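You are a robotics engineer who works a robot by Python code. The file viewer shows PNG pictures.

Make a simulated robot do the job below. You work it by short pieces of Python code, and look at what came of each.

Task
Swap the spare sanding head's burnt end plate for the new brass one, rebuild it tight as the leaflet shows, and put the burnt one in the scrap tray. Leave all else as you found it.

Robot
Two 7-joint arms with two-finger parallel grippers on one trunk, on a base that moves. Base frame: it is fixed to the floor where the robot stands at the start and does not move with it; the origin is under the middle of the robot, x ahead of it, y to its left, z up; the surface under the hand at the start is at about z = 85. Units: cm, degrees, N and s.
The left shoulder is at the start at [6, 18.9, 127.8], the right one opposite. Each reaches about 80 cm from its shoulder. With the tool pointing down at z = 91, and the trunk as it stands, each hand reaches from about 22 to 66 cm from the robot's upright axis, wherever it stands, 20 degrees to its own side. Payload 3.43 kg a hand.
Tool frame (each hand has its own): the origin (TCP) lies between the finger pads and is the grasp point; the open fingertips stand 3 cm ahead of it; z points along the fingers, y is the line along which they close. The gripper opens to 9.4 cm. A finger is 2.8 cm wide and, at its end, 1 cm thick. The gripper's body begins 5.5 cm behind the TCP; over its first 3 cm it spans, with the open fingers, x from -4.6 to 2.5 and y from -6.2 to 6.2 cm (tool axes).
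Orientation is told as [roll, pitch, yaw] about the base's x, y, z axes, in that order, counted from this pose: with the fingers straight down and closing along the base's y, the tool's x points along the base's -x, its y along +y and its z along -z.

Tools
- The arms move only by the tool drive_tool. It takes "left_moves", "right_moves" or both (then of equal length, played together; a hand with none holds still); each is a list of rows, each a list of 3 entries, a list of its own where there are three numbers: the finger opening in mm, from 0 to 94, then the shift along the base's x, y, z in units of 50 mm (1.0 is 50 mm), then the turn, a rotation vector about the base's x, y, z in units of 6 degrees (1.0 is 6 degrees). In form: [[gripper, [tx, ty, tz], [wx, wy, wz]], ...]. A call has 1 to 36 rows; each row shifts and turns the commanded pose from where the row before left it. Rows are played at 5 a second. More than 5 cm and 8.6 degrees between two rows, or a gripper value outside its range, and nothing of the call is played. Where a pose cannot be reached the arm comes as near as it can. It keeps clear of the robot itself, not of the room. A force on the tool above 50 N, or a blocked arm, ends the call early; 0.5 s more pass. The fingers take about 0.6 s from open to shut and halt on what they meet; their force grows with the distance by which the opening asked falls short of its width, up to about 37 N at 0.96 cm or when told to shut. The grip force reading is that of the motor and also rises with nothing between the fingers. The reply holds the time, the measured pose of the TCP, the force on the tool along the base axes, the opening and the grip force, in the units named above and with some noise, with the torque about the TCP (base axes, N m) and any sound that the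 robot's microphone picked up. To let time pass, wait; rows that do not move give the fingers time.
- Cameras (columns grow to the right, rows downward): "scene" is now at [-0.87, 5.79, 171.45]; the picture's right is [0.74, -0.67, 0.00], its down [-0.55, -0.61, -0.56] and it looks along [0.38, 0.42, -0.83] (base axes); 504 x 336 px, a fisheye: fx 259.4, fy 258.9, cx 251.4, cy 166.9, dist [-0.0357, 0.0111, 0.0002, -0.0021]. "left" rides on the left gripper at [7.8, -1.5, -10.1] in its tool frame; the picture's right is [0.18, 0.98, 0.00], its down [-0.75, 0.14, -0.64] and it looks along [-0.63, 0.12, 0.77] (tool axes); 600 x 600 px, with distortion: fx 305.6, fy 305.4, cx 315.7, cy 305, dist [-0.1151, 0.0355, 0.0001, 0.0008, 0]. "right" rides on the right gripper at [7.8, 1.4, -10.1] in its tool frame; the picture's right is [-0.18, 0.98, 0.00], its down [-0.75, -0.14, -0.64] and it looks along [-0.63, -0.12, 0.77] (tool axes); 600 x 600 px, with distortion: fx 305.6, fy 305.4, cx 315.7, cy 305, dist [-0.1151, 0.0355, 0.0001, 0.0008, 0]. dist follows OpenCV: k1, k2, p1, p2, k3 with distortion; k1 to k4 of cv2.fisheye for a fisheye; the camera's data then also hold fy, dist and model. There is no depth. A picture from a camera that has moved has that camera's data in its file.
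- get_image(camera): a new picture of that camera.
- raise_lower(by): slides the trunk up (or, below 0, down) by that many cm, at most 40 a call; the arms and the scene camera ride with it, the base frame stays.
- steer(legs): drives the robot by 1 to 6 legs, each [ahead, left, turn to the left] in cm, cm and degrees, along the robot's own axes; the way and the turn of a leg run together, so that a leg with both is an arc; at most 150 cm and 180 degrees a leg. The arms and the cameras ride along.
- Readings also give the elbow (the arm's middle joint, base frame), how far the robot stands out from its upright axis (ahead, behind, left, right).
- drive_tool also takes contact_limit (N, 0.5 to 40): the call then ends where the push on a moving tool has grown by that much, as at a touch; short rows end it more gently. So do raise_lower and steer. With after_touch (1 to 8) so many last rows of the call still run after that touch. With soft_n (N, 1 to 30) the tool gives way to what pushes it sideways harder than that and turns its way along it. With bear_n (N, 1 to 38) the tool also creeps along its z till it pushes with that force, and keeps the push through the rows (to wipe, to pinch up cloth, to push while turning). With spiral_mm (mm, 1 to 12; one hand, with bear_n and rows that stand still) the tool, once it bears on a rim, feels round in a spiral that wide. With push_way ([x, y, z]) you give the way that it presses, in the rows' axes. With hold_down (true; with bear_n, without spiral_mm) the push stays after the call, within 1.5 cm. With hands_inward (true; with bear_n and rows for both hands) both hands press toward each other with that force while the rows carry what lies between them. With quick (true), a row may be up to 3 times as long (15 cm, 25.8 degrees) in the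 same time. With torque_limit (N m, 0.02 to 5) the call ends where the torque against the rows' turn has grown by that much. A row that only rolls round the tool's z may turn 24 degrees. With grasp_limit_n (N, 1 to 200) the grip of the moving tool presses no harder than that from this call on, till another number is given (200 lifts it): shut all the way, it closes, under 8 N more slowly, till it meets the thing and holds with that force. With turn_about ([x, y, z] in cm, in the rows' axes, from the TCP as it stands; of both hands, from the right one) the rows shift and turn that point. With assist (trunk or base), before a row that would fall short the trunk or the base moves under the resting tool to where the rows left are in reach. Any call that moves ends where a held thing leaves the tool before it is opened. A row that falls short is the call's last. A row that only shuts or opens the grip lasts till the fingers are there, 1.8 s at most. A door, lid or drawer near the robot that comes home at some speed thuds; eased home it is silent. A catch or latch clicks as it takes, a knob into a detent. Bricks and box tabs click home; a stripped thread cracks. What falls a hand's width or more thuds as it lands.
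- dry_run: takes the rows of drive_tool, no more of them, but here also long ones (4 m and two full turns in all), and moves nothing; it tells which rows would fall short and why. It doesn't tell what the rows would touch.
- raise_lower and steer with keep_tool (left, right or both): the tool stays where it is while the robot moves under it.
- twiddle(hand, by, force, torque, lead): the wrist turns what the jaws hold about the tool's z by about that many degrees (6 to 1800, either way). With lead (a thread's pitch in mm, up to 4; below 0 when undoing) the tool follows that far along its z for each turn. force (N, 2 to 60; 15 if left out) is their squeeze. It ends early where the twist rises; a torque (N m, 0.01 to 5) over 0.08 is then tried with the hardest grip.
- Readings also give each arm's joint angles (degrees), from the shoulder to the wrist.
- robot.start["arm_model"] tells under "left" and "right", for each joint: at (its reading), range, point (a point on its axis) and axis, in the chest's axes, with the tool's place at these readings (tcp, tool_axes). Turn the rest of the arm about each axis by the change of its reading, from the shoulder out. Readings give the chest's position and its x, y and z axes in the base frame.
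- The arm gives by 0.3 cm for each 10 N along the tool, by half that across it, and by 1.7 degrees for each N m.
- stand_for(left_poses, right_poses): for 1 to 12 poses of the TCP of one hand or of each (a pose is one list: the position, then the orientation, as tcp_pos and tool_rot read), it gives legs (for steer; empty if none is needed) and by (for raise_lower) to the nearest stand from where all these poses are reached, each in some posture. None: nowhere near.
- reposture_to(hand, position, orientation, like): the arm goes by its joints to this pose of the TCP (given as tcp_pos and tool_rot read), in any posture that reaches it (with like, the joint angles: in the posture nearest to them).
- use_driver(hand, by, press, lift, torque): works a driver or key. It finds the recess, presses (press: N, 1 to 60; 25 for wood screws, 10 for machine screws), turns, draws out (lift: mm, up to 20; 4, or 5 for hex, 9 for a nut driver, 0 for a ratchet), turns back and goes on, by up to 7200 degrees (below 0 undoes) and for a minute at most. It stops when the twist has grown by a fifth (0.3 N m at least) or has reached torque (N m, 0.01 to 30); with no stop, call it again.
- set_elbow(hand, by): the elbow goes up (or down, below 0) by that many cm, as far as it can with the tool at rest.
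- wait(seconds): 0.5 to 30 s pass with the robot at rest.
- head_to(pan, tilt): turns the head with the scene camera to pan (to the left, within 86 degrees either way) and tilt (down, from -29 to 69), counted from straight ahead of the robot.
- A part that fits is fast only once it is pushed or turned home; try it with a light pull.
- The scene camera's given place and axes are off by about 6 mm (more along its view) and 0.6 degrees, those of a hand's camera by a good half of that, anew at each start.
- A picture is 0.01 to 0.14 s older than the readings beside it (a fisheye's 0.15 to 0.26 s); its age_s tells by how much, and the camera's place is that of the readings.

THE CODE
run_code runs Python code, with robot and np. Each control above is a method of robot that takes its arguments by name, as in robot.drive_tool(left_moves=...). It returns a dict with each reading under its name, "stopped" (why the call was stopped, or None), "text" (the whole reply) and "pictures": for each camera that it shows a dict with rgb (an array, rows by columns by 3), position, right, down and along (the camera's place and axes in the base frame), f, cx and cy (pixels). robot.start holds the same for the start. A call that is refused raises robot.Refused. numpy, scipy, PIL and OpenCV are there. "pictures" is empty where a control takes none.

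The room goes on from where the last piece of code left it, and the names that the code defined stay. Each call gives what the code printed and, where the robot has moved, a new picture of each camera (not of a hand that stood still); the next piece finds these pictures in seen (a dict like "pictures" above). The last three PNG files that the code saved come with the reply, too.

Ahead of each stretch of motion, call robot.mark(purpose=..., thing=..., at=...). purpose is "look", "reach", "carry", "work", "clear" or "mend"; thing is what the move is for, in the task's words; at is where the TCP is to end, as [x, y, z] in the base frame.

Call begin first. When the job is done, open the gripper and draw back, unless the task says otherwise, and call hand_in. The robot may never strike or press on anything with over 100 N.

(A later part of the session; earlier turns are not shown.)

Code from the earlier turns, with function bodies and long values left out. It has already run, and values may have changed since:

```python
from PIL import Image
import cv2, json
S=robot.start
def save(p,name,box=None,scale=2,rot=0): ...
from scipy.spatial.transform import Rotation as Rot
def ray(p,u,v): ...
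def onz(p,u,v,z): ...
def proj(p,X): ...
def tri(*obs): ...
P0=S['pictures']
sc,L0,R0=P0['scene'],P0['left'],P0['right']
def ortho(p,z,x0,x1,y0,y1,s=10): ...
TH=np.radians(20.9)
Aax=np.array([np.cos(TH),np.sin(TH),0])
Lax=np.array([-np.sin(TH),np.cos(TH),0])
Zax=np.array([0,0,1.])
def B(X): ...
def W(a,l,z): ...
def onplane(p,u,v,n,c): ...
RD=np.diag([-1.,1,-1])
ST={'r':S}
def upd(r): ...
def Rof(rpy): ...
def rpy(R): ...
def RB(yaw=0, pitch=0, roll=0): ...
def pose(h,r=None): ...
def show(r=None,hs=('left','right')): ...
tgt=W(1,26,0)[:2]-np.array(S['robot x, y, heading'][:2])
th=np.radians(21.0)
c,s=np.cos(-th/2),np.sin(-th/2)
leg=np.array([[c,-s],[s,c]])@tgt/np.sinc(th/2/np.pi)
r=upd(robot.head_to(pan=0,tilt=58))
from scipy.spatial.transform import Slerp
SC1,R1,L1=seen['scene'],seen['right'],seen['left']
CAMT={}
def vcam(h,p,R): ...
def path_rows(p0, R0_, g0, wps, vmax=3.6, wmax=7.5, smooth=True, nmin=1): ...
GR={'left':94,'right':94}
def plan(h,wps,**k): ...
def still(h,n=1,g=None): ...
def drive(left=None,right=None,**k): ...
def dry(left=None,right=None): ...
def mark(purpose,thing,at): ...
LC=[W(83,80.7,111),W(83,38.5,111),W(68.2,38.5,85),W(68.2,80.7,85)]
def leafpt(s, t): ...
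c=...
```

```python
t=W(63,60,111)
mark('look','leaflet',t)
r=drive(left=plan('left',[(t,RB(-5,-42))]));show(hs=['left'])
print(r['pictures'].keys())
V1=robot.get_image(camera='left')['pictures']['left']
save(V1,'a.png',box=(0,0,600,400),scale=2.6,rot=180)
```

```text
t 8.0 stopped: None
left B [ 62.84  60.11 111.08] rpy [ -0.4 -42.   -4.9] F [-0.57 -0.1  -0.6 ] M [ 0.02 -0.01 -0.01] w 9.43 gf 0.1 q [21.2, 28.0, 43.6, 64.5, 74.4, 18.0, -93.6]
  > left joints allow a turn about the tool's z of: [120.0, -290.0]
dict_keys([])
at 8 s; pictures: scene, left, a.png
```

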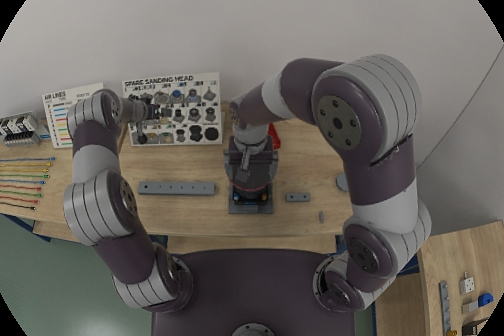

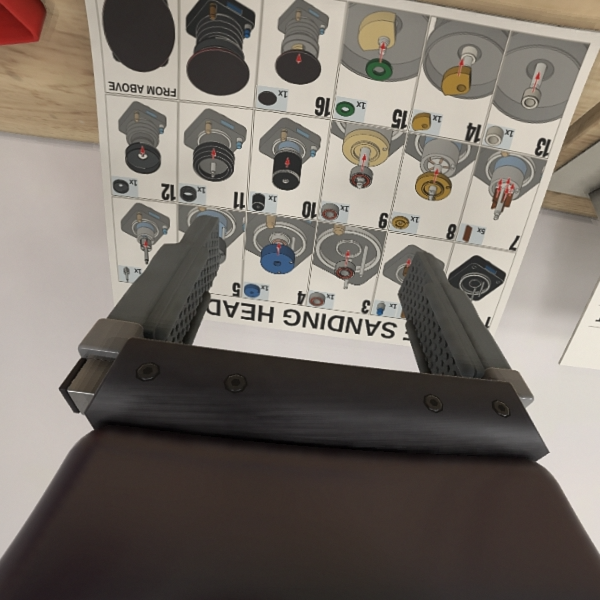

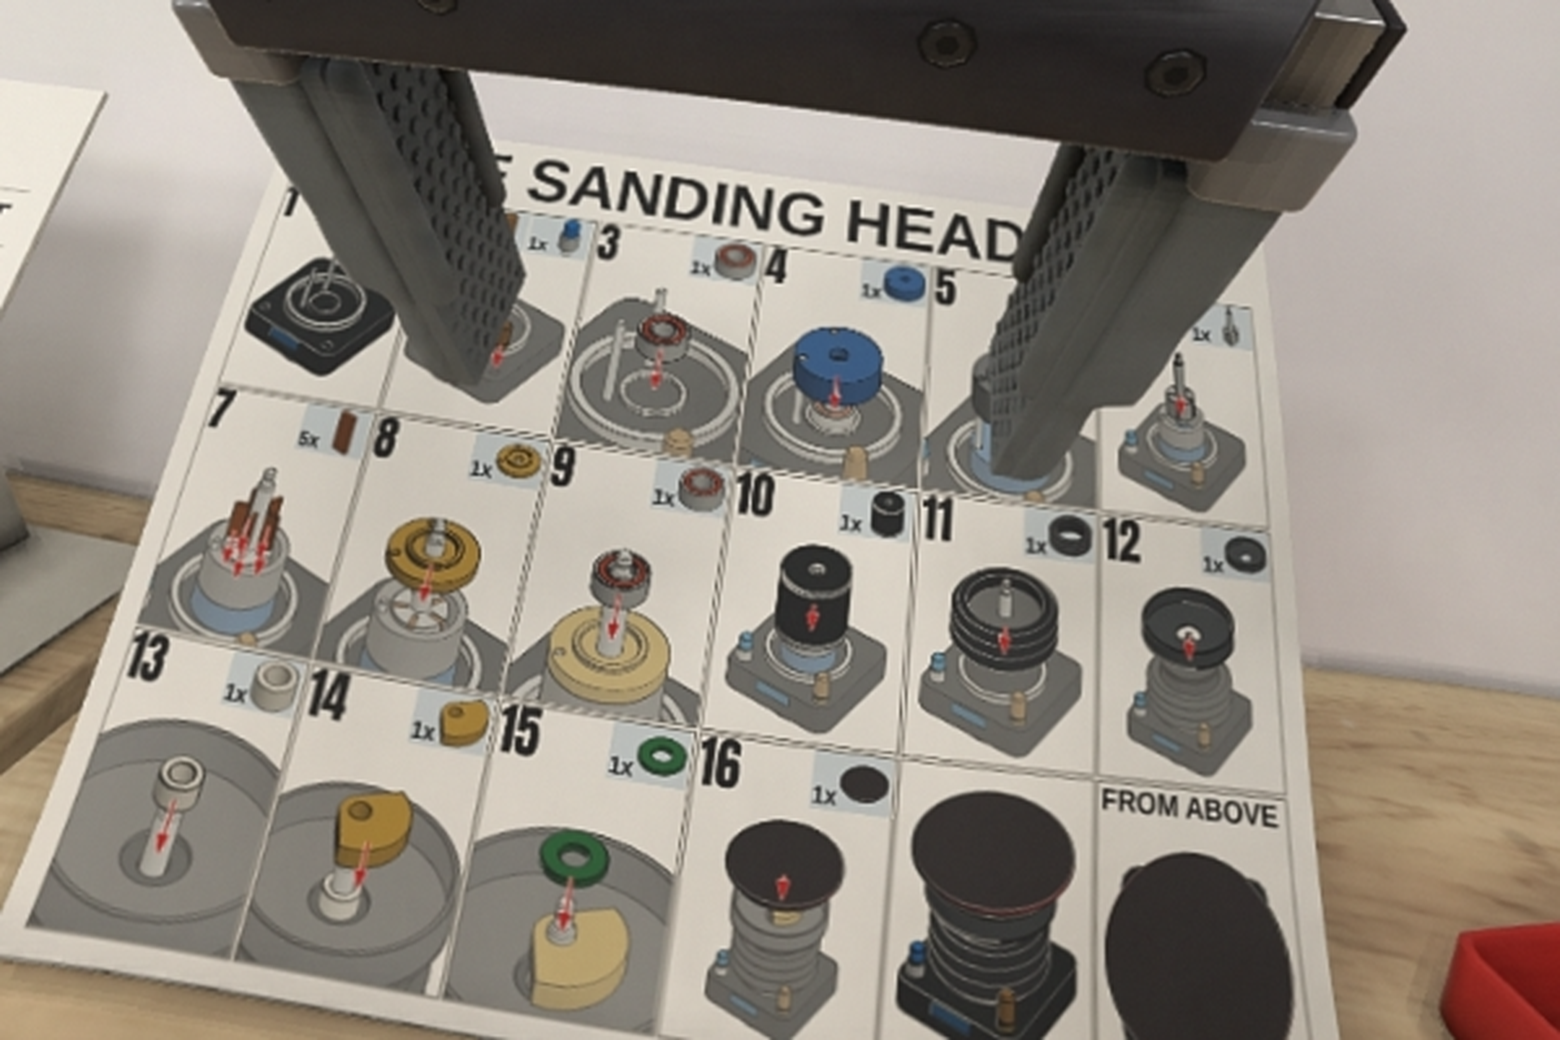

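```python
def grab(cam,n=6):
    ps=[robot.get_image(camera=cam)['pictures'][cam] for _ in range(n)]
    p=dict(ps[-1]);p['rgb']=np.mean([np.asarray(q['rgb'],float) for q in ps],0)
    for k in('position','right','down','along'): p[k]=np.mean([q[k] for q in ps],0)
    return p
V1=grab('left',8)
def warp(p,O,U,V,w,h,s):
    uu,vv=np.meshgrid(np.arange(int(w*s))/s,np.arange(int(h*s))/s)
    X=O+uu.reshape(-1,1)*U+vv.reshape(-1,1)*V
    uv=proj(p,X).astype(np.float32)
    return np.clip(cv2.remap(np.asarray(p['rgb'],np.float32),uv[:,0].reshape(uu.shape),uv[:,1].reshape(uu.shape),cv2.INTER_LANCZOS4),0,255)
def sharp(im,sig=3,a=1.0):
    im=np.asarray(im,np.float32);return np.clip(im+a*(im-cv2.GaussianBlur(im,(0,0),sig)),0,255).astype(np.uint8)
U=-Lax;Vd=(leafpt(0,0)-leafpt(0,1));Vd/=np.linalg.norm(Vd)
Image.fromarray(sharp(warp(V1,leafpt(0,.62),U,Vd,22,19,70),6)).save('a.png')
Image.fromarray(sharp(warp(V1,leafpt(.48,.62),U,Vd,22,19,70),6)).save('b.png')
Image.fromarray(sharp(warp(V1,leafpt(0,.92),U,Vd,43,10,40),4)).save('c.png')
```

```text
at 8 s; pictures: a.png, b.png, c.png
```

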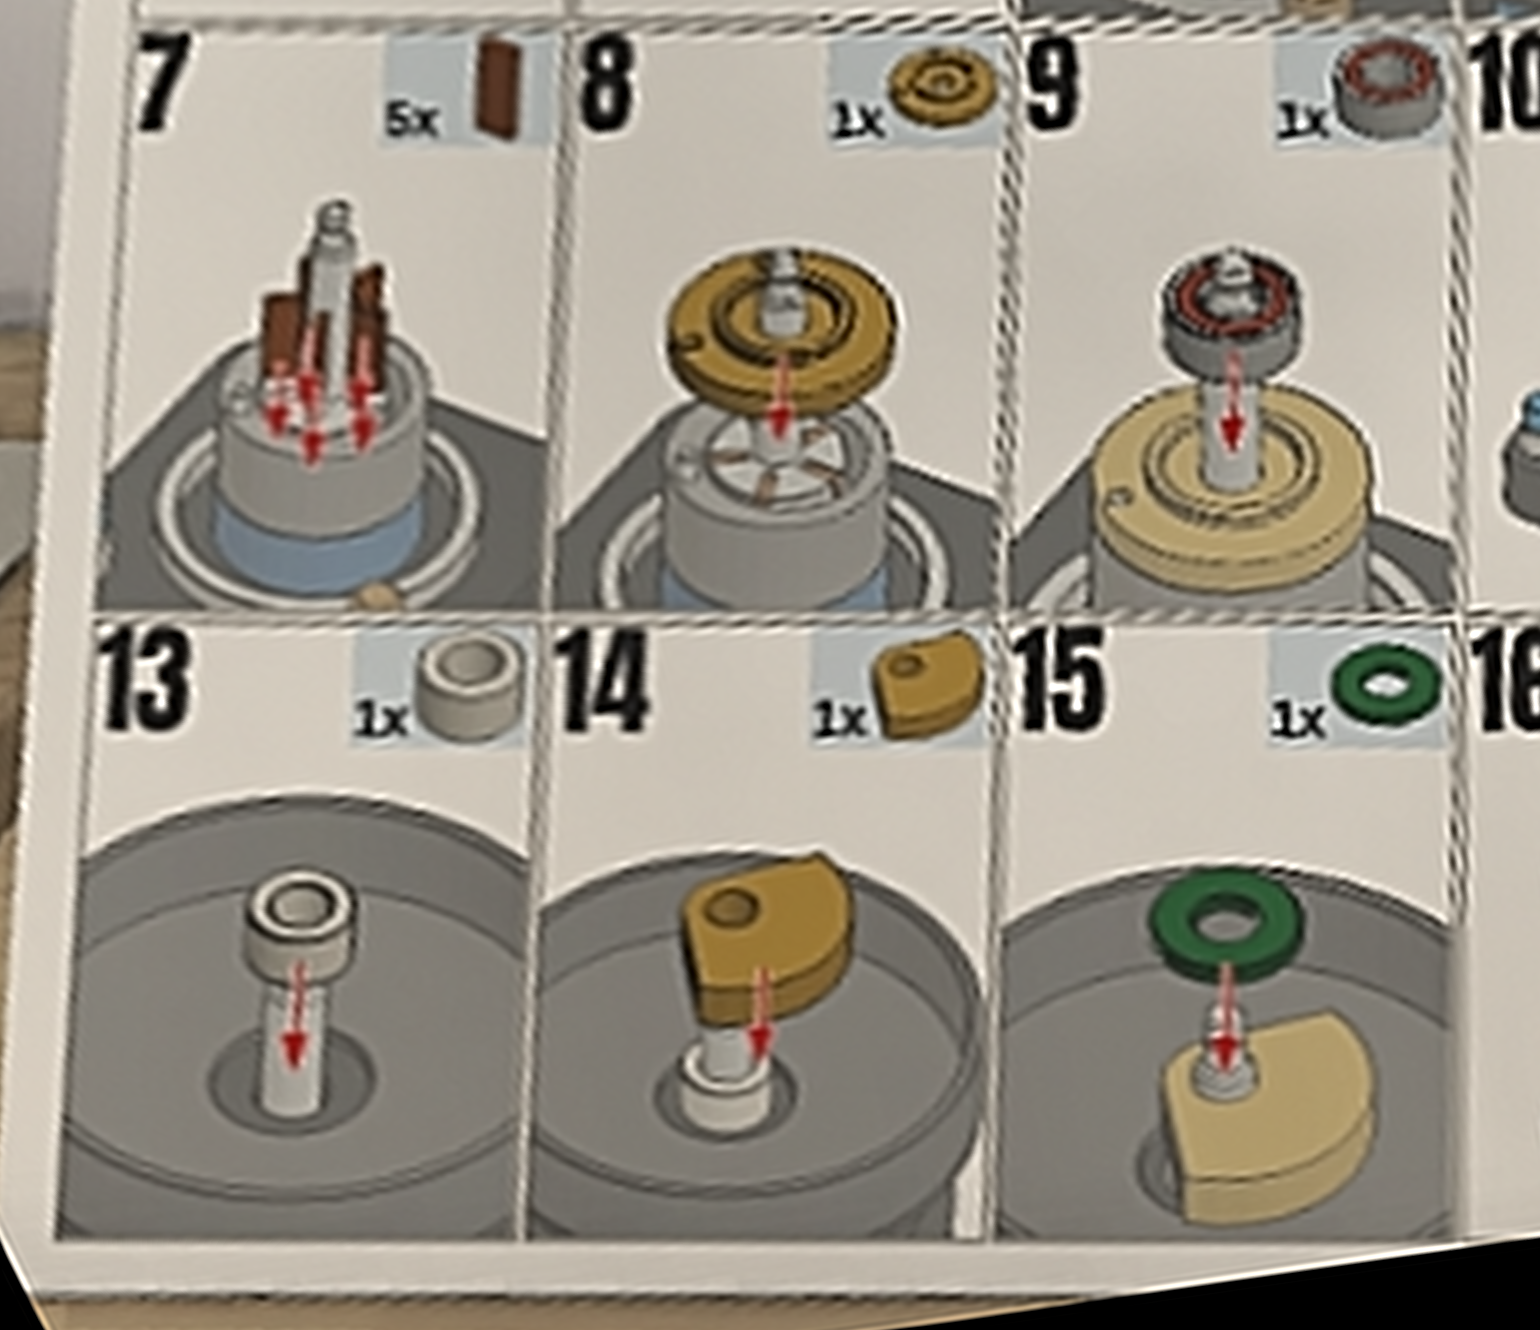

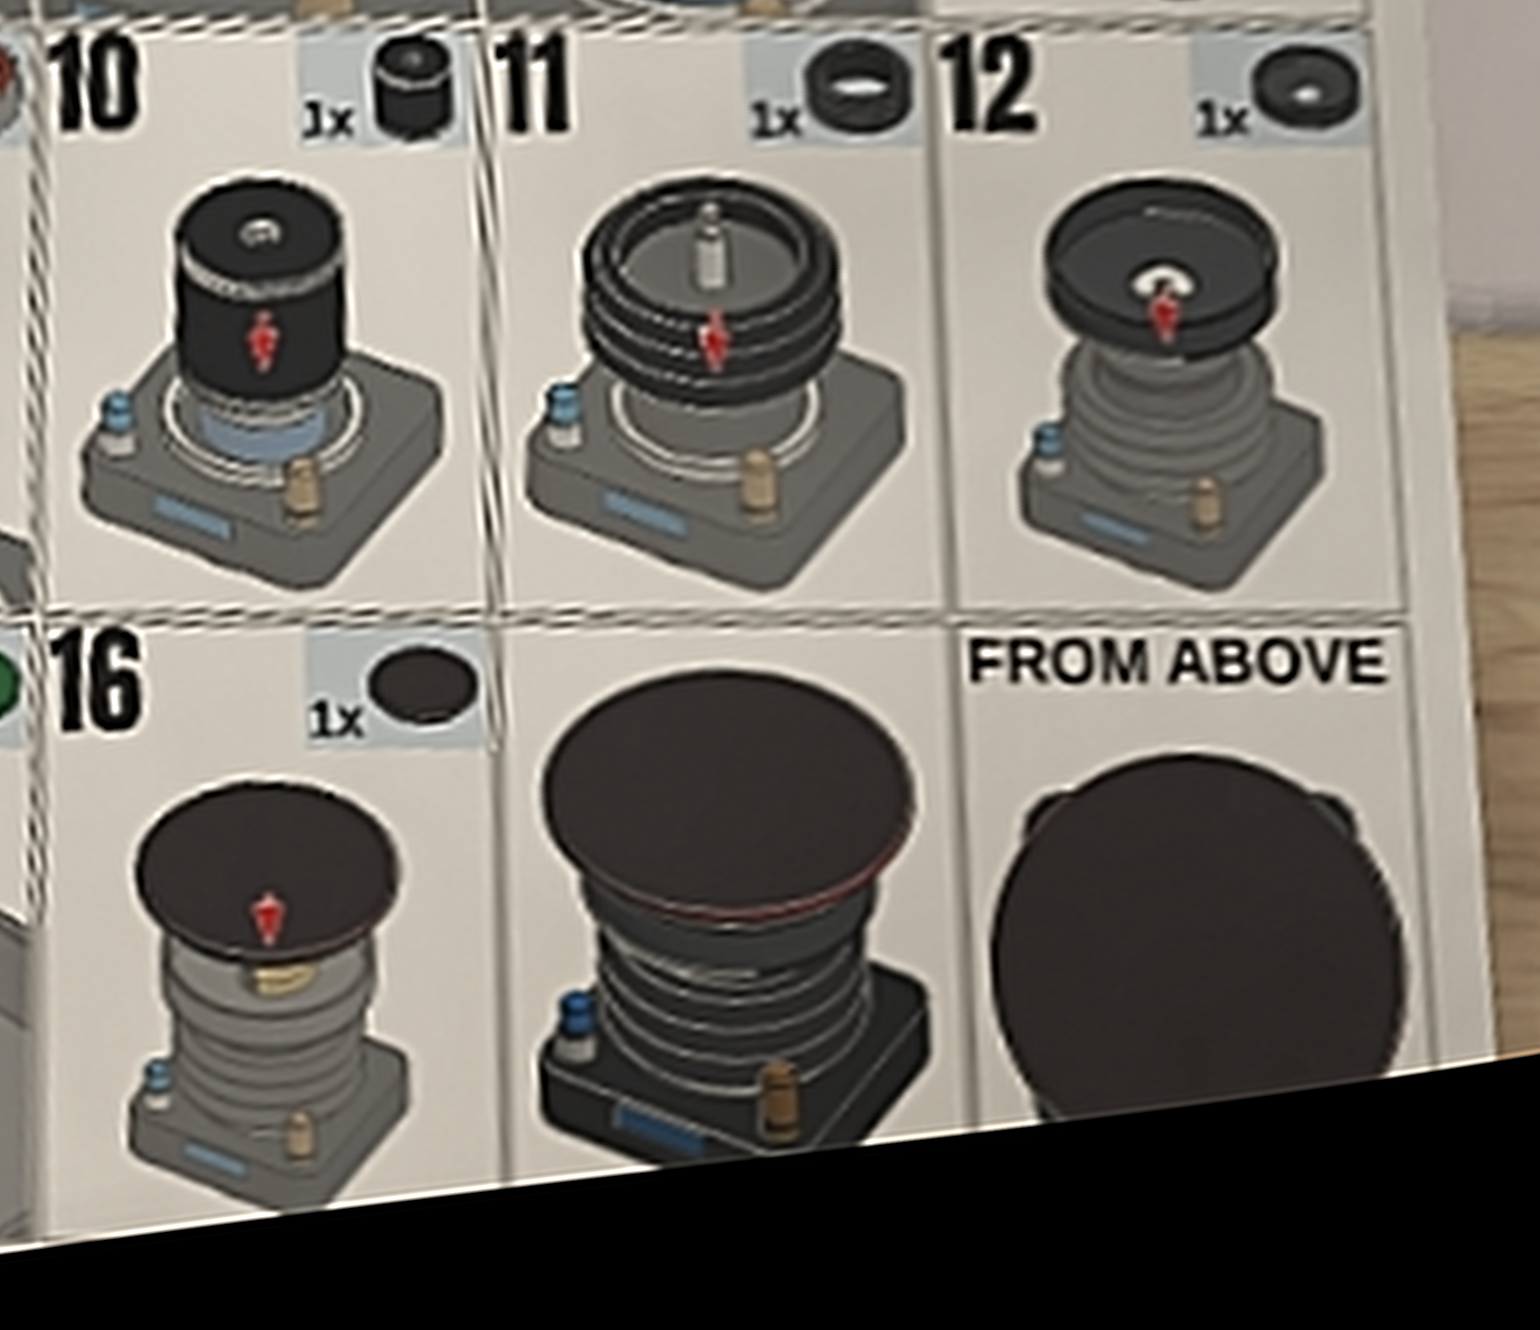

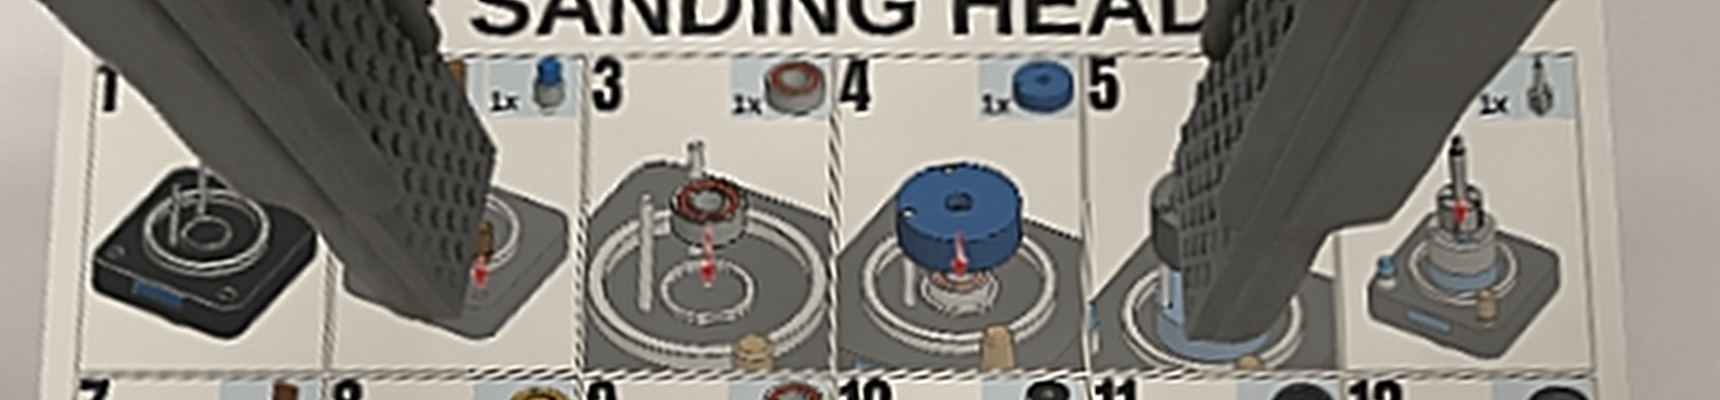

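```python
from scipy.optimize import least_squares
R1=grab('right',6)
def crop(p,box,s,name,grid=10,gain=1.0,sh=0.6,marks=None,gam=1.0):
    x0,y0,x1,y1=box
    im=np.asarray(p['rgb'],np.float32)
    uu,vv=np.meshgrid(x0+np.arange(int((x1-x0)*s))/s,y0+np.arange(int((y1-y0)*s))/s)
    o=cv2.remap(im,uu.astype(np.float32),vv.astype(np.float32),cv2.INTER_LANCZOS4)
    o=255*(np.clip(o*gain,0,255)/255)**gam
    o=sharp(o,s*0.9,sh).copy()
    if grid:
        for x in range(int(np.ceil(x0/grid))*grid,x1,grid):
            cv2.line(o,(int((x-x0)*s),0),(int((x-x0)*s),8),(255,255,0),1);cv2.putText(o,str(x),(int((x-x0)*s)-12,22),0,.42,(255,255,0),1)
        for y in range(int(np.ceil(y0/grid))*grid,y1,grid):
            cv2.line(o,(0,int((y-y0)*s)),(8,int((y-y0)*s)),(255,255,0),1);cv2.putText(o,str(y),(10,int((y-y0)*s)+4),0,.42,(255,255,0),1)
    for m in marks or []:
        for u,v in proj(p,m): cv2.circle(o,(int(round((u-x0)*s)),int(round((v-y0)*s))),1,(0,255,0),-1)
    if name: Image.fromarray(o).save(name)
    return o
def circ(c,r,n=72):
    t=np.linspace(0,2*np.pi,n,endpoint=False);return np.array(c)+r*np.stack([np.cos(t),np.sin(t),0*t],1)
def redpts(p,box):
    im=np.asarray(p['rgb'],float);m=(im[...,0]>1.8*im[...,1])&(im[...,0]>120)&(im[...,2]>0.85*im[...,1])
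    v,u=np.nonzero(m);k=(u>box[0])&(u<box[2])&(v>box[1])&(v<box[3]);return np.c_[u[k],v[k]]
obs=[(R1,redpts(R1,(250,190,420,300))[::5]),(L0,np.r_[redpts(L0,(80,260,150,330))[::3],redpts(L0,(200,285,243,325))[::3]])]
def f(x):
    out=[]
    for p,pts in obs:
        X=np.array([onz(p,u,v,x[2]) for u,v in pts]);out+=list(np.linalg.norm(X[:,:2]-x[:2],axis=1)-x[3])
    return out
s=least_squares(f,[*W(45,27,102),6],loss='soft_l1',f_scale=.1);print(B(s.x[:3]),s.x[3],np.std(s.fun))
crop(R1,(240,120,440,370),5,'a.png',20,gam=.7,marks=[circ(s.x[:3],s.x[3])])
for uv in [(259,159),(385,134)]: print('jig',B(onz(R1,*uv,85.5)))
print('jig tri',B(tri((R1,259,159),(L0,135,204))[0]),B(tri((R1,385,134),(L0,250,178))[0]))
print('bar',B(tri((R1,125,156),(R0,418,72),(L0,7,201))[0]),B(tri((R1,141,187),(R0,430,108),(L0,29,227))[0]))
print('disc',B(tri((R1,113,272),(L0,22,304),(R0,382,234))[0]))
RL=np.stack([-Aax,-Zax,-Lax],1)
print(rpy(RL),dry(left=plan('left',[(W(45,44,102),RL)])))
```

```text
[ 44.88  26.93 102.91] 7.474275835496771 0.08777525414719588
jig [37.03 18.86 85.5 ]
jig [37.  35.1 85.5]
jig tri [36.99 18.85 85.47] [36.8  34.97 86.21]
bar [32.61  1.58 85.67] [36.72  1.54 85.58]
disc [ 48.46 -10.34  86.38]
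[-90.    0.   20.9] left hand would fall short: row 7, 8, 9, 10, 11, 12, 13, 14 (row 7: joint 6 at its end (1 is at the shoulder); short by 1.8 cm and 7.0 degrees; another posture of the arm reaches the last pose; with assist the robot looks for a place from which the rows are in reach)
at 8 s; pictures: scene, a.png
```

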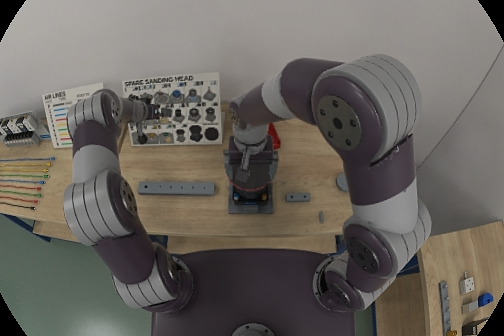

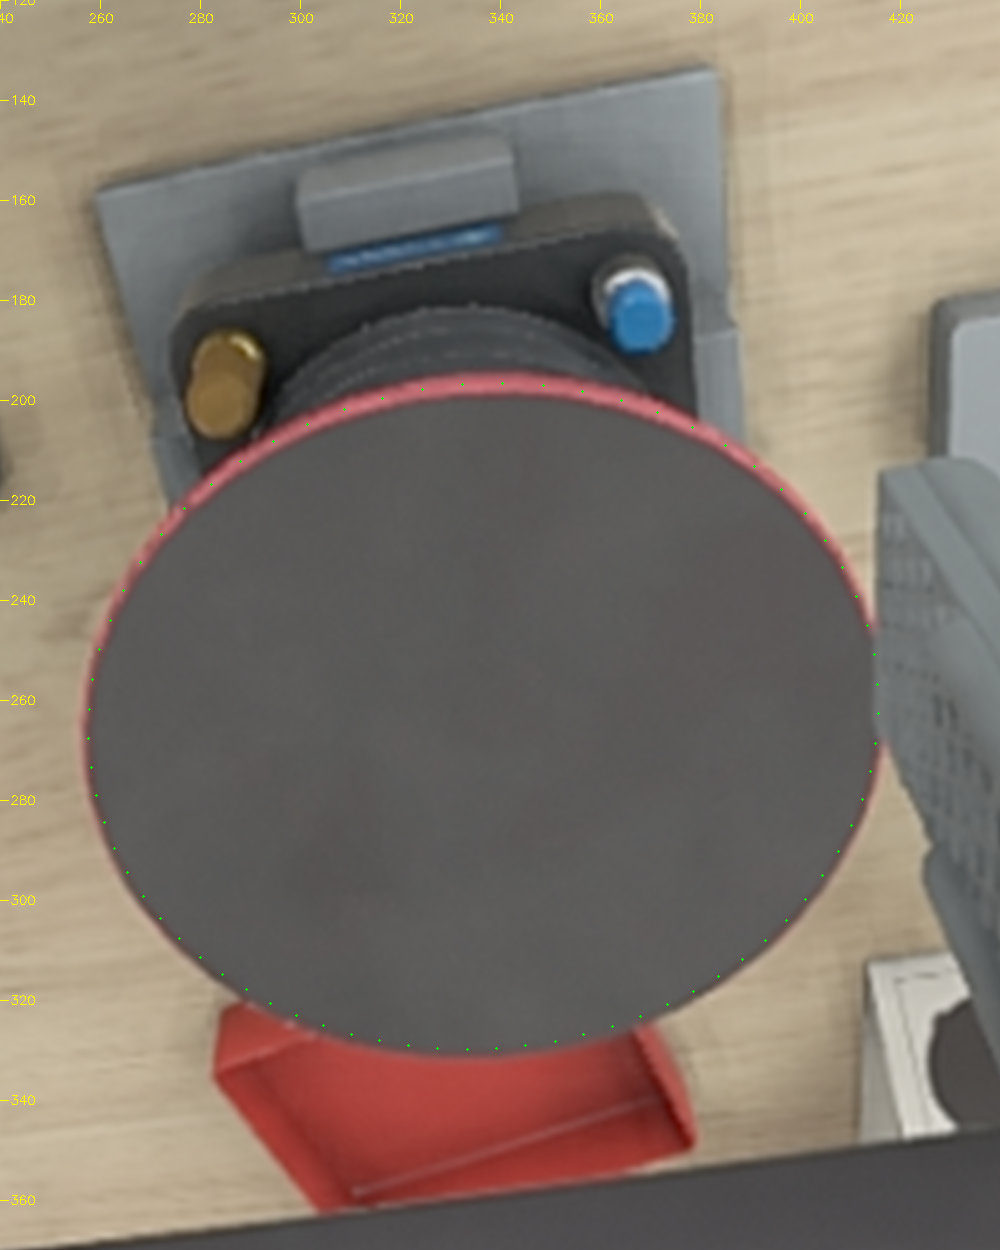

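```python
AM=S['arm_model']
def fk(h,q,r=None,full=False):
    r=r or ST['r'];m=AM[h];R=np.eye(3);t=np.zeros(3);pts=[]
    for i in range(7):
        ax=np.array(m['axis'][i]);ax=ax/np.linalg.norm(ax);pt=np.array(m['point'][i])
        pts.append(R@pt+t)
        Ri=Rot.from_rotvec(ax*np.radians(q[i]-m['at'][i])).as_matrix()
        t=R@(pt-Ri@pt)+t;R=R@Ri
    C=np.array(r['chest axes']).T;c=np.array(r['chest position'])
    p=C@(R@np.array(m['tcp'])+t)+c;Rt=C@R@np.array(m['tool_axes']).T
    if full: return p,Rt,[C@x+c for x in pts]
    return p,Rt
print(fk('left',ST['r']['left_joint angles']),pose('left'))
def ik(h,p,R,q0,r=None,wq=0.002):
    lo,hi=np.array(AM[h]['range']).T;q0=np.clip(np.array(q0,float),lo+1,hi-1)
    def f(q):
        a,b=fk(h,q,r);return np.r_[a-p,np.degrees(Rot.from_matrix(b@R.T).as_rotvec())*.3,wq*(q-q0)]
    s=least_squares(f,q0,bounds=(lo,hi),max_nfev=60);return s.x,np.linalg.norm(s.fun[:6])
def Rside(phi,flip=False,dip=0):
    # tool z level, heading phi (bench axes), dipped by dip; fingers close vertically
    d=np.cos(np.radians(phi))*Aax+np.sin(np.radians(phi))*Lax
    z=np.cos(np.radians(dip))*d-np.sin(np.radians(dip))*Zax
    x=np.cross(d,Zax)*(-1 if flip else 1)
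    return np.stack([x,np.cross(z,x),z],1),d
C0=W(44.9,26.95,102.9)
for flip in(False,True):
  for phi in(-20,-40,-60,-80,-100,-120):
    R,d=Rside(phi,flip);out=[]
    for q0 in([20,30,40,90,-40,-70,0],[20,30,40,90,-40,-70,-120],[20,30,40,90,-40,-70,120],[20,30,40,90,120,50,-90]):
        q,e=ik('left',C0-7.5*d,R,q0)
        if e<.2: out.append(q.round().tolist())
    print(flip,phi,out[:1],out[-1:])
```

```text
(array([ 37.29,  78.35, 111.16]), array([[-0.71, -0.27,  0.64],
       [-0.2 ,  0.96,  0.18],
       [-0.67, -0.  , -0.74]])) (array([ 37.26,  78.57, 111.08]), array([[-0.71, -0.27,  0.65],
       [-0.2 ,  0.96,  0.18],
       [-0.67, -0.01, -0.74]]))
False -20 [[-37.0, 40.0, 80.0, 84.0, 18.0, -113.0, 97.0]] [[-37.0, 43.0, 76.0, 87.0, 19.0, -115.0, 98.0]]
False -40 [[-0.0, 55.0, 56.0, 99.0, -44.0, -113.0, 70.0]] [[-0.0, 44.0, 72.0, 87.0, -42.0, -108.0, 75.0]]
False -60 [[15.0, 58.0, 42.0, 95.0, -75.0, -94.0, 75.0]] [[15.0, 48.0, 60.0, 82.0, -75.0, -93.0, 80.0]]
False -80 [[16.0, 64.0, 31.0, 83.0, -96.0, -90.0, 92.0]] [[16.0, 57.0, 45.0, 72.0, -96.0, -91.0, 95.0]]
False -100 [[13.0, 75.0, 20.0, 64.0, -111.0, -98.0, 109.0]] [[13.0, 71.0, 29.0, 57.0, -111.0, -98.0, 111.0]]
False -120 [[7.0, 96.0, 3.0, 38.0, -119.0, -114.0, 127.0]] [[7.0, 94.0, 8.0, 34.0, -118.0, -115.0, 128.0]]
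True -20 [[-37.0, 43.0, 76.0, 87.0, 19.0, -115.0, -82.0]] [[-37.0, 29.0, 95.0, 73.0, 18.0, -107.0, -85.0]]
True -40 [[-0.0, 38.0, 81.0, 80.0, -41.0, -105.0, -103.0]] [[-0.0, 50.0, 64.0, 93.0, -43.0, -110.0, -108.0]]
True -60 [[15.0, 42.0, 71.0, 73.0, -75.0, -92.0, -96.0]] [[15.0, 54.0, 50.0, 89.0, -75.0, -94.0, -103.0]]
True -80 [[16.0, 53.0, 54.0, 65.0, -96.0, -91.0, -82.0]] [[16.0, 61.0, 37.0, 78.0, -96.0, -90.0, -87.0]]
True -100 [[13.0, 69.0, 36.0, 51.0, -111.0, -99.0, -67.0]] [[13.0, 73.0, 24.0, 61.0, -111.0, -98.0, -70.0]]
True -120 [[7.0, 94.0, 9.0, 32.0, -118.0, -115.0, -52.0]] [[7.0, 95.0, 5.0, 36.0, -118.0, -114.0, -53.0]]
at 8 s; pictures: none, as the robot has not moved
```

```python
q0=np.array(ST['r']['left_joint angles'])
for flip in(False,True):
    R,d=Rside(-75,flip);t=C0-17*d
    q,e=ik('left',t,R,[15,55,45,80,-85,-92,-90 if flip else 85]);print(flip,q.round(),e,B(t))
    for s in np.linspace(0,1,9):
        p,Rr,pts=fk('left',q0+(q-q0)*s,full=True)
        print('  ',B(p+3*Rr[:,2]),B(p+Rr@CAMT['left']['position']),B(pts[5]))
    c=vcam('left',t,R);print(proj(c,[C0,C0-7.5*d,C0-[0,0,5],C0-[0,0,14]]).round())
```

```text
False [  33.   58.   42.   77. -108.  -91.   93.] 0.00044377962217286807 [ 40.5   43.37 102.9 ]
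   [ 64.78  59.71 108.93] [ 50.34  59.6  113.32] [ 49.13  61.15 126.41]
   [ 61.39  66.01 104.05] [ 47.89  62.49 109.8 ] [ 48.12  62.   123.03]
   [ 60.34  70.73 102.25] [ 47.12  64.97 106.7 ] [ 46.86  62.69 119.74]
   [ 61.46  72.01 101.85] [ 47.73  66.07 103.84] [ 45.37  63.23 116.55]
   [ 63.09  69.01 101.45] [ 48.63  64.69 101.28] [ 43.66  63.59 113.5 ]
   [ 62.98  62.26 100.61] [48.03 60.59 99.38] [ 41.76  63.78 110.59]
   [59.32 53.56 99.9 ] [44.35 55.18 98.91] [ 39.7   63.77 107.85]
   [ 51.68  45.47 100.41] [ 37.71  51.18 100.63] [ 37.5   63.57 105.28]
   [ 41.28  40.47 102.9 ] [ 30.45  50.89 104.3 ] [ 35.19  63.17 102.91]
[[316. 175.]
 [316. 208.]
 [372. 186.]
 [464. 206.]]
True [  33.   58.   43.   76. -108.  -91.  -87.] 0.00040255618901271963 [ 40.5   43.37 102.9 ]
   [ 64.78  59.71 108.93] [ 50.34  59.6  113.32] [ 49.13  61.15 126.41]
   [ 61.4   66.01 104.06] [ 47.65  65.52 110.28] [ 48.12  62.   123.03]
   [ 60.36  70.74 102.27] [ 46.89  70.52 109.06] [ 46.86  62.69 119.74]
   [ 61.48  72.01 101.88] [ 48.03  73.44 108.56] [ 45.37  63.23 116.55]
   [ 63.12  69.01 101.49] [ 50.21  73.6  107.81] [ 43.66  63.59 113.5 ]
   [ 63.01  62.26 100.66] [ 52.06  70.94 106.36] [ 41.77  63.78 110.59]
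   [59.34 53.56 99.95] [ 52.27  66.13 104.4 ] [ 39.71  63.77 107.84]
   [ 51.7   45.47 100.44] [ 50.05  60.32 102.55] [ 37.51  63.57 105.28]
   [ 41.28  40.47 102.9 ] [ 45.44  54.91 101.5 ] [ 35.19  63.17 102.9 ]
[[316. 175.]
 [316. 208.]
 [258. 164.]
 [151. 148.]]
at 8 s; pictures: none, as the robot has not moved
```

```python
R,d=Rside(-75,True);t=C0-18*d
mark('reach','sanding pad',t)
r=upd(robot.reposture_to(hand='left',position=list(map(float,t)),orientation=list(map(float,rpy(R))),like=[33,58,43,76,-108,-91,-87]));show(hs=['left'])
L2=grab('left',6)
o=crop(L2,(100,20,450,330),4,None,20,gam=.6)
Image.fromarray(o).rotate(90,expand=True).save('a.png')
```

```text
t 11.7 stopped: None
left B [ 40.13  44.33 102.81] rpy [  90.    -0.3 -164.6] F [-0.4  -0.49 -0.4 ] M [-0.02  0.01 -0.03] w 9.43 gf 0.1 q [34.5, 57.0, 46.2, 72.7, -109.0, -91.2, -86.0]
at 12 s; pictures: scene, left, a.png
```

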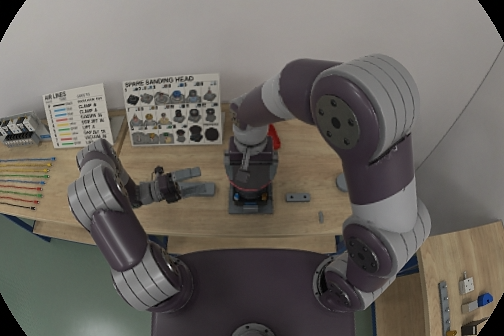

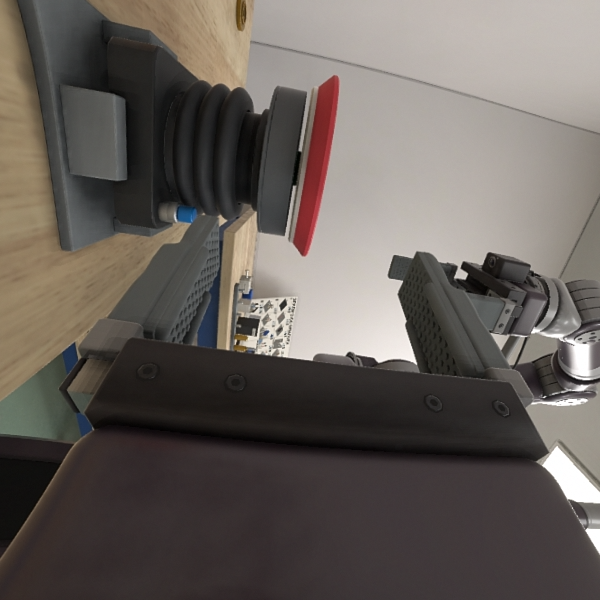

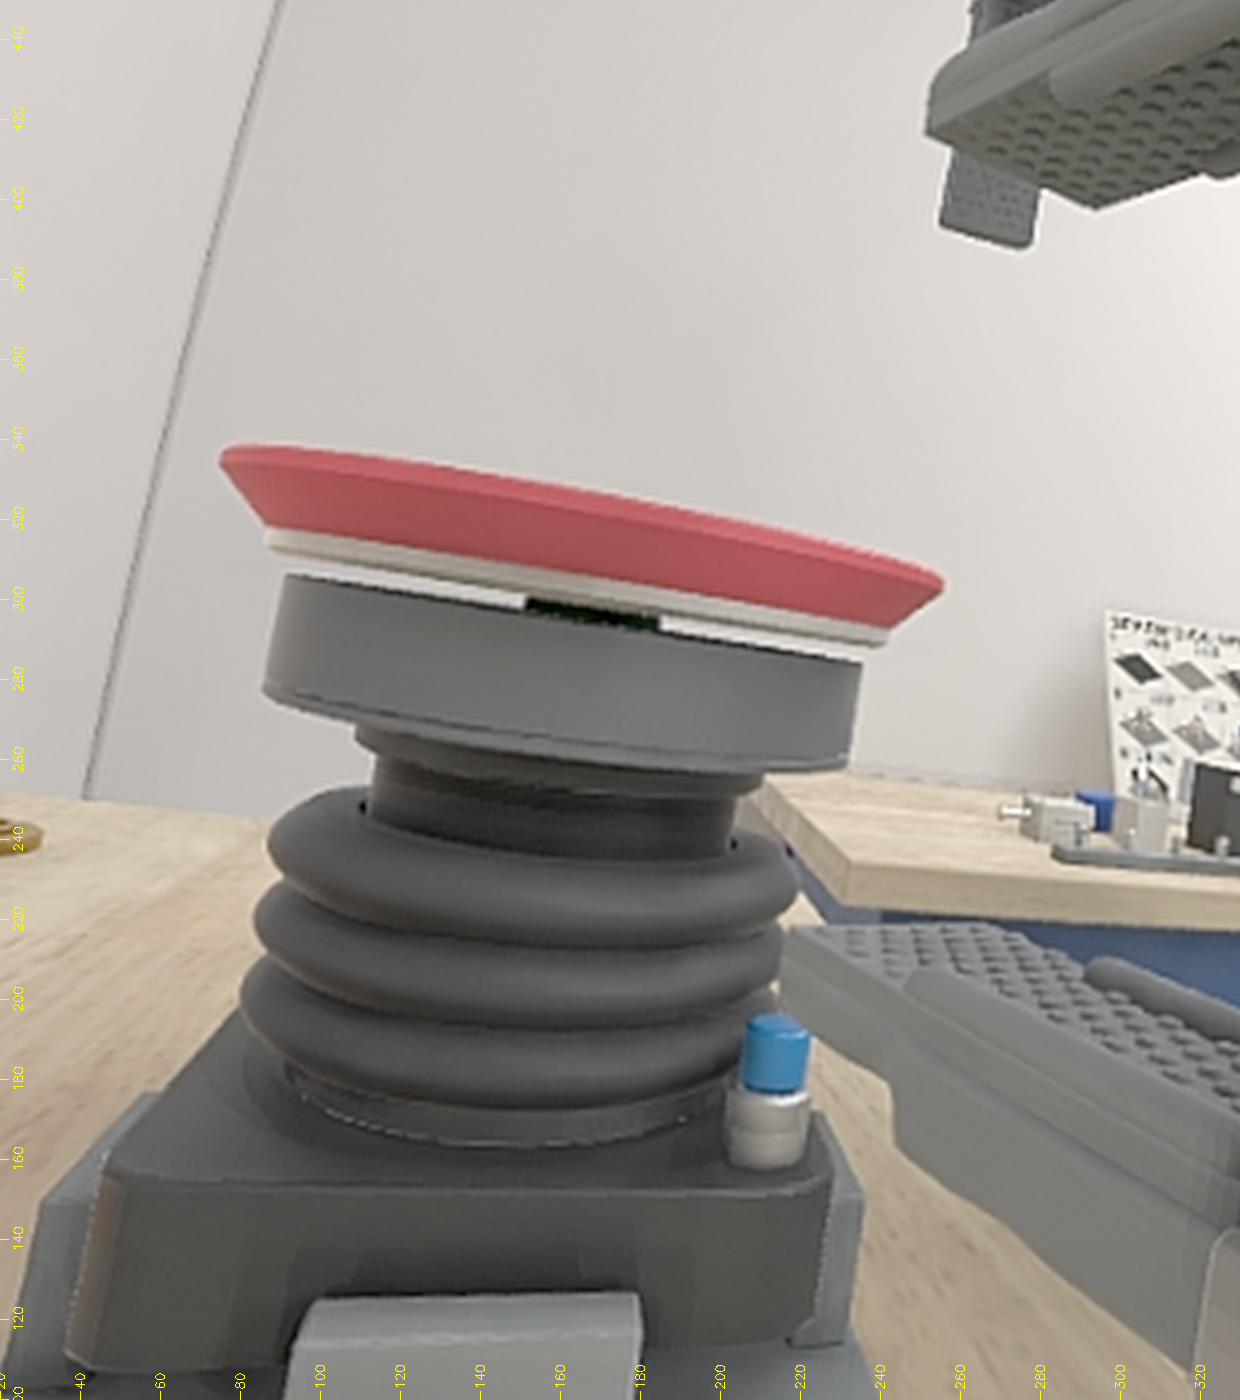

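```python
def rz(p,u,v,C):
    # closest approach of the pixel ray to the vertical axis through C: signed radius, height
    o,d=ray(p,u,v);n=np.linalg.norm(d[:2]);dh=d[:2]/n;w=C[:2]-o[:2];t=w@dh/n
    return float(dh[0]*w[1]-dh[1]*w[0]),float(o[2]+t*d[2])
def profile(p,C,name,r=9,z0=85,z1=105,s=60,gam=.6,gain=1):
    o=p['position'];w=C[:2]-o[:2];D=np.linalg.norm(w);dh=np.r_[w/D,0];side=np.cross(dh,Zax)
    rr,zz=np.meshgrid(np.arange(-r,r,1/s),np.arange(z1,z0,-1/s))
    ang=np.arcsin(rr/D).reshape(-1,1)
    X=np.r_[C[:2],0]+rr.reshape(-1,1)*(np.cos(ang)*side-np.sin(ang)*dh)+zz.reshape(-1,1)*Zax
    uv=proj(p,X).astype(np.float32)
    im=cv2.remap(np.asarray(p['rgb'],np.float32),uv[:,0].reshape(rr.shape),uv[:,1].reshape(rr.shape),cv2.INTER_LANCZOS4)
    im=sharp(255*(np.clip(im*gain,0,255)/255)**gam,4,.5).copy();ov=im.copy()
    for x in range(-int(r),int(r)+1):
        cv2.line(ov,(int((x+r)*s),0),(int((x+r)*s),im.shape[0]),(0,255,255),1);cv2.putText(im,str(x),(int((x+r)*s)+2,14),0,.5,(0,0,255),1)
    for z in range(int(np.ceil(z0)),int(z1)+1):
        cv2.line(ov,(0,int((z1-z)*s)),(im.shape[1],int((z1-z)*s)),(0,255,255),1);cv2.putText(im,str(z),(2,int((z1-z)*s)-2),0,.5,(0,0,255),1)
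    Image.fromarray(cv2.addWeighted(im,.75,ov,.25,0)).save(name)
profile(L2,C0,'a.png')
print(B(L2['position']))
```

```text
[ 44.98  56.05 101.39]
at 12 s; pictures: a.png
```

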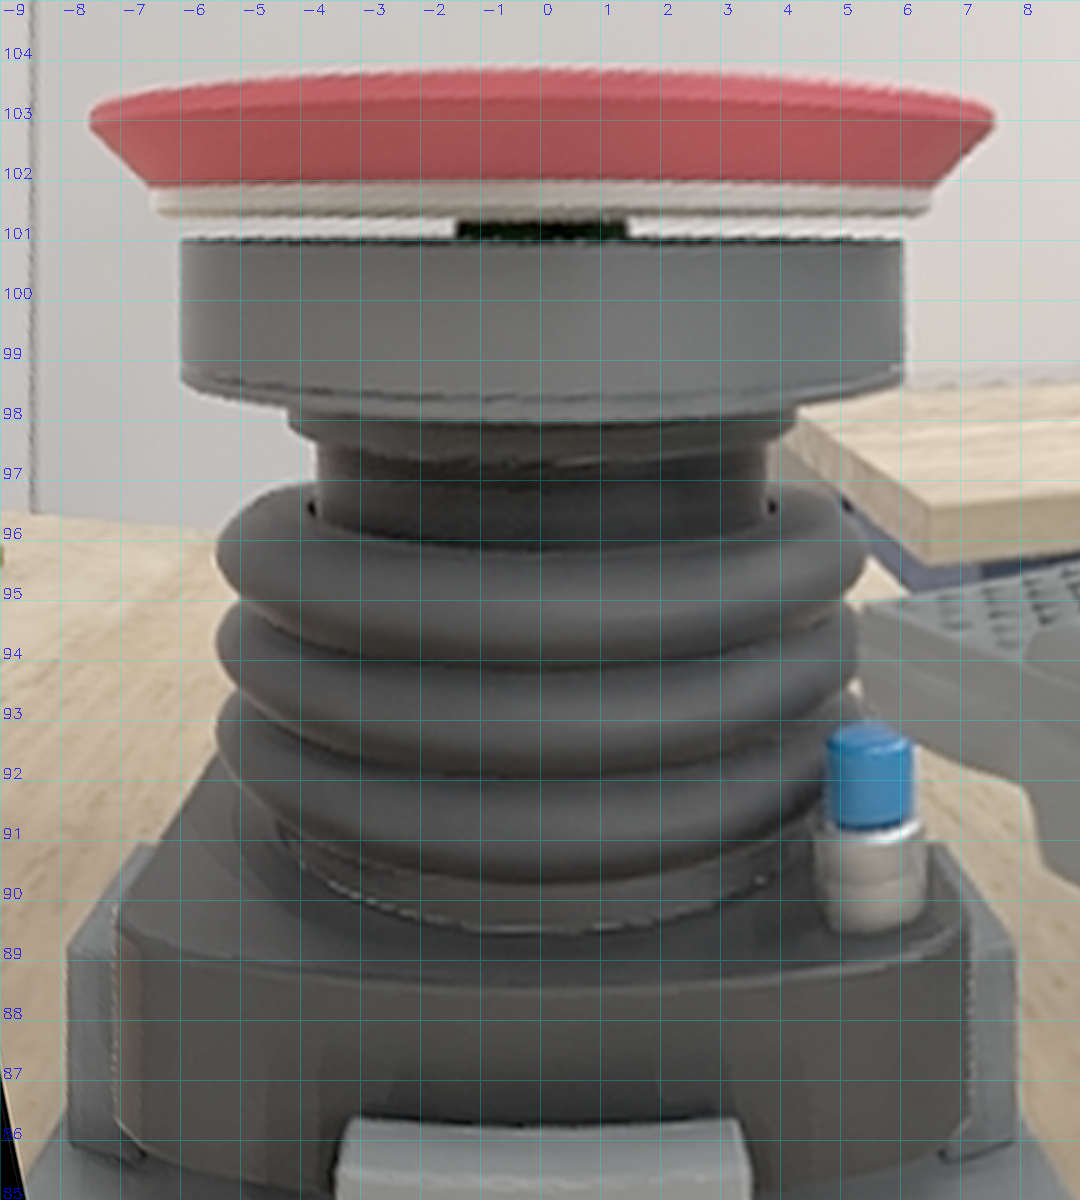

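```python
a=crop(L2,(170,200,250,320),8,None,10,gam=.7);b=crop(L2,(380,230,460,350),8,None,10,gam=.7)
Image.fromarray(np.hstack([a,b])).save('a.png')
a=crop(R1,(170,230,250,350),8,None,10,gam=.7);b=crop(R1,(400,195,480,315),8,None,10,gam=.7)
Image.fromarray(np.hstack([a,b])).save('b.png')
for h,p in(('left',L2),('right',R1)):
    ps=[];
    for i in range(6):
        r=robot.get_image(camera=h);c=r['pictures'][h]
        print(list(r.keys()) if i==0 and h=='left' else '',c['position'],c['along'])
    P,R=pose(h);print(R.T@(p['position']-P),R.T@p['right'],R.T@p['down'],R.T@p['along'])
```

```text
['stopped', 'text', 'taken', 'pictures'] [ 22.03  68.41 101.39] [-0.05 -0.99  0.12]
 [ 22.03  68.41 101.39] [-0.05 -0.99  0.12]
 [ 22.03  68.41 101.39] [-0.05 -0.99  0.12]
 [ 22.03  68.41 101.39] [-0.05 -0.99  0.12]
 [ 22.03  68.41 101.39] [-0.05 -0.99  0.12]
 [ 22.03  68.41 101.39] [-0.05 -0.99  0.12]
[  7.8   -1.38 -10.01] [ 0.18  0.98 -0.  ] [-0.75  0.14 -0.64] [-0.63  0.12  0.77]
 [ 16.6   36.44 127.1 ] [ 0.63  0.11 -0.77]
 [ 16.6   36.44 127.1 ] [ 0.63  0.11 -0.77]
 [ 16.6   36.44 127.1 ] [ 0.63  0.11 -0.77]
 [ 16.6   36.44 127.1 ] [ 0.63  0.11 -0.77]
 [ 16.6   36.44 127.1 ] [ 0.63  0.11 -0.77]
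 [ 16.6   36.44 127.1 ] [ 0.63  0.11 -0.77]
[  7.55   1.53 -10.01] [-0.18  0.98  0.  ] [-0.75 -0.14 -0.64] [-0.63 -0.12  0.77]
at 12 s; pictures: a.png, b.png
```

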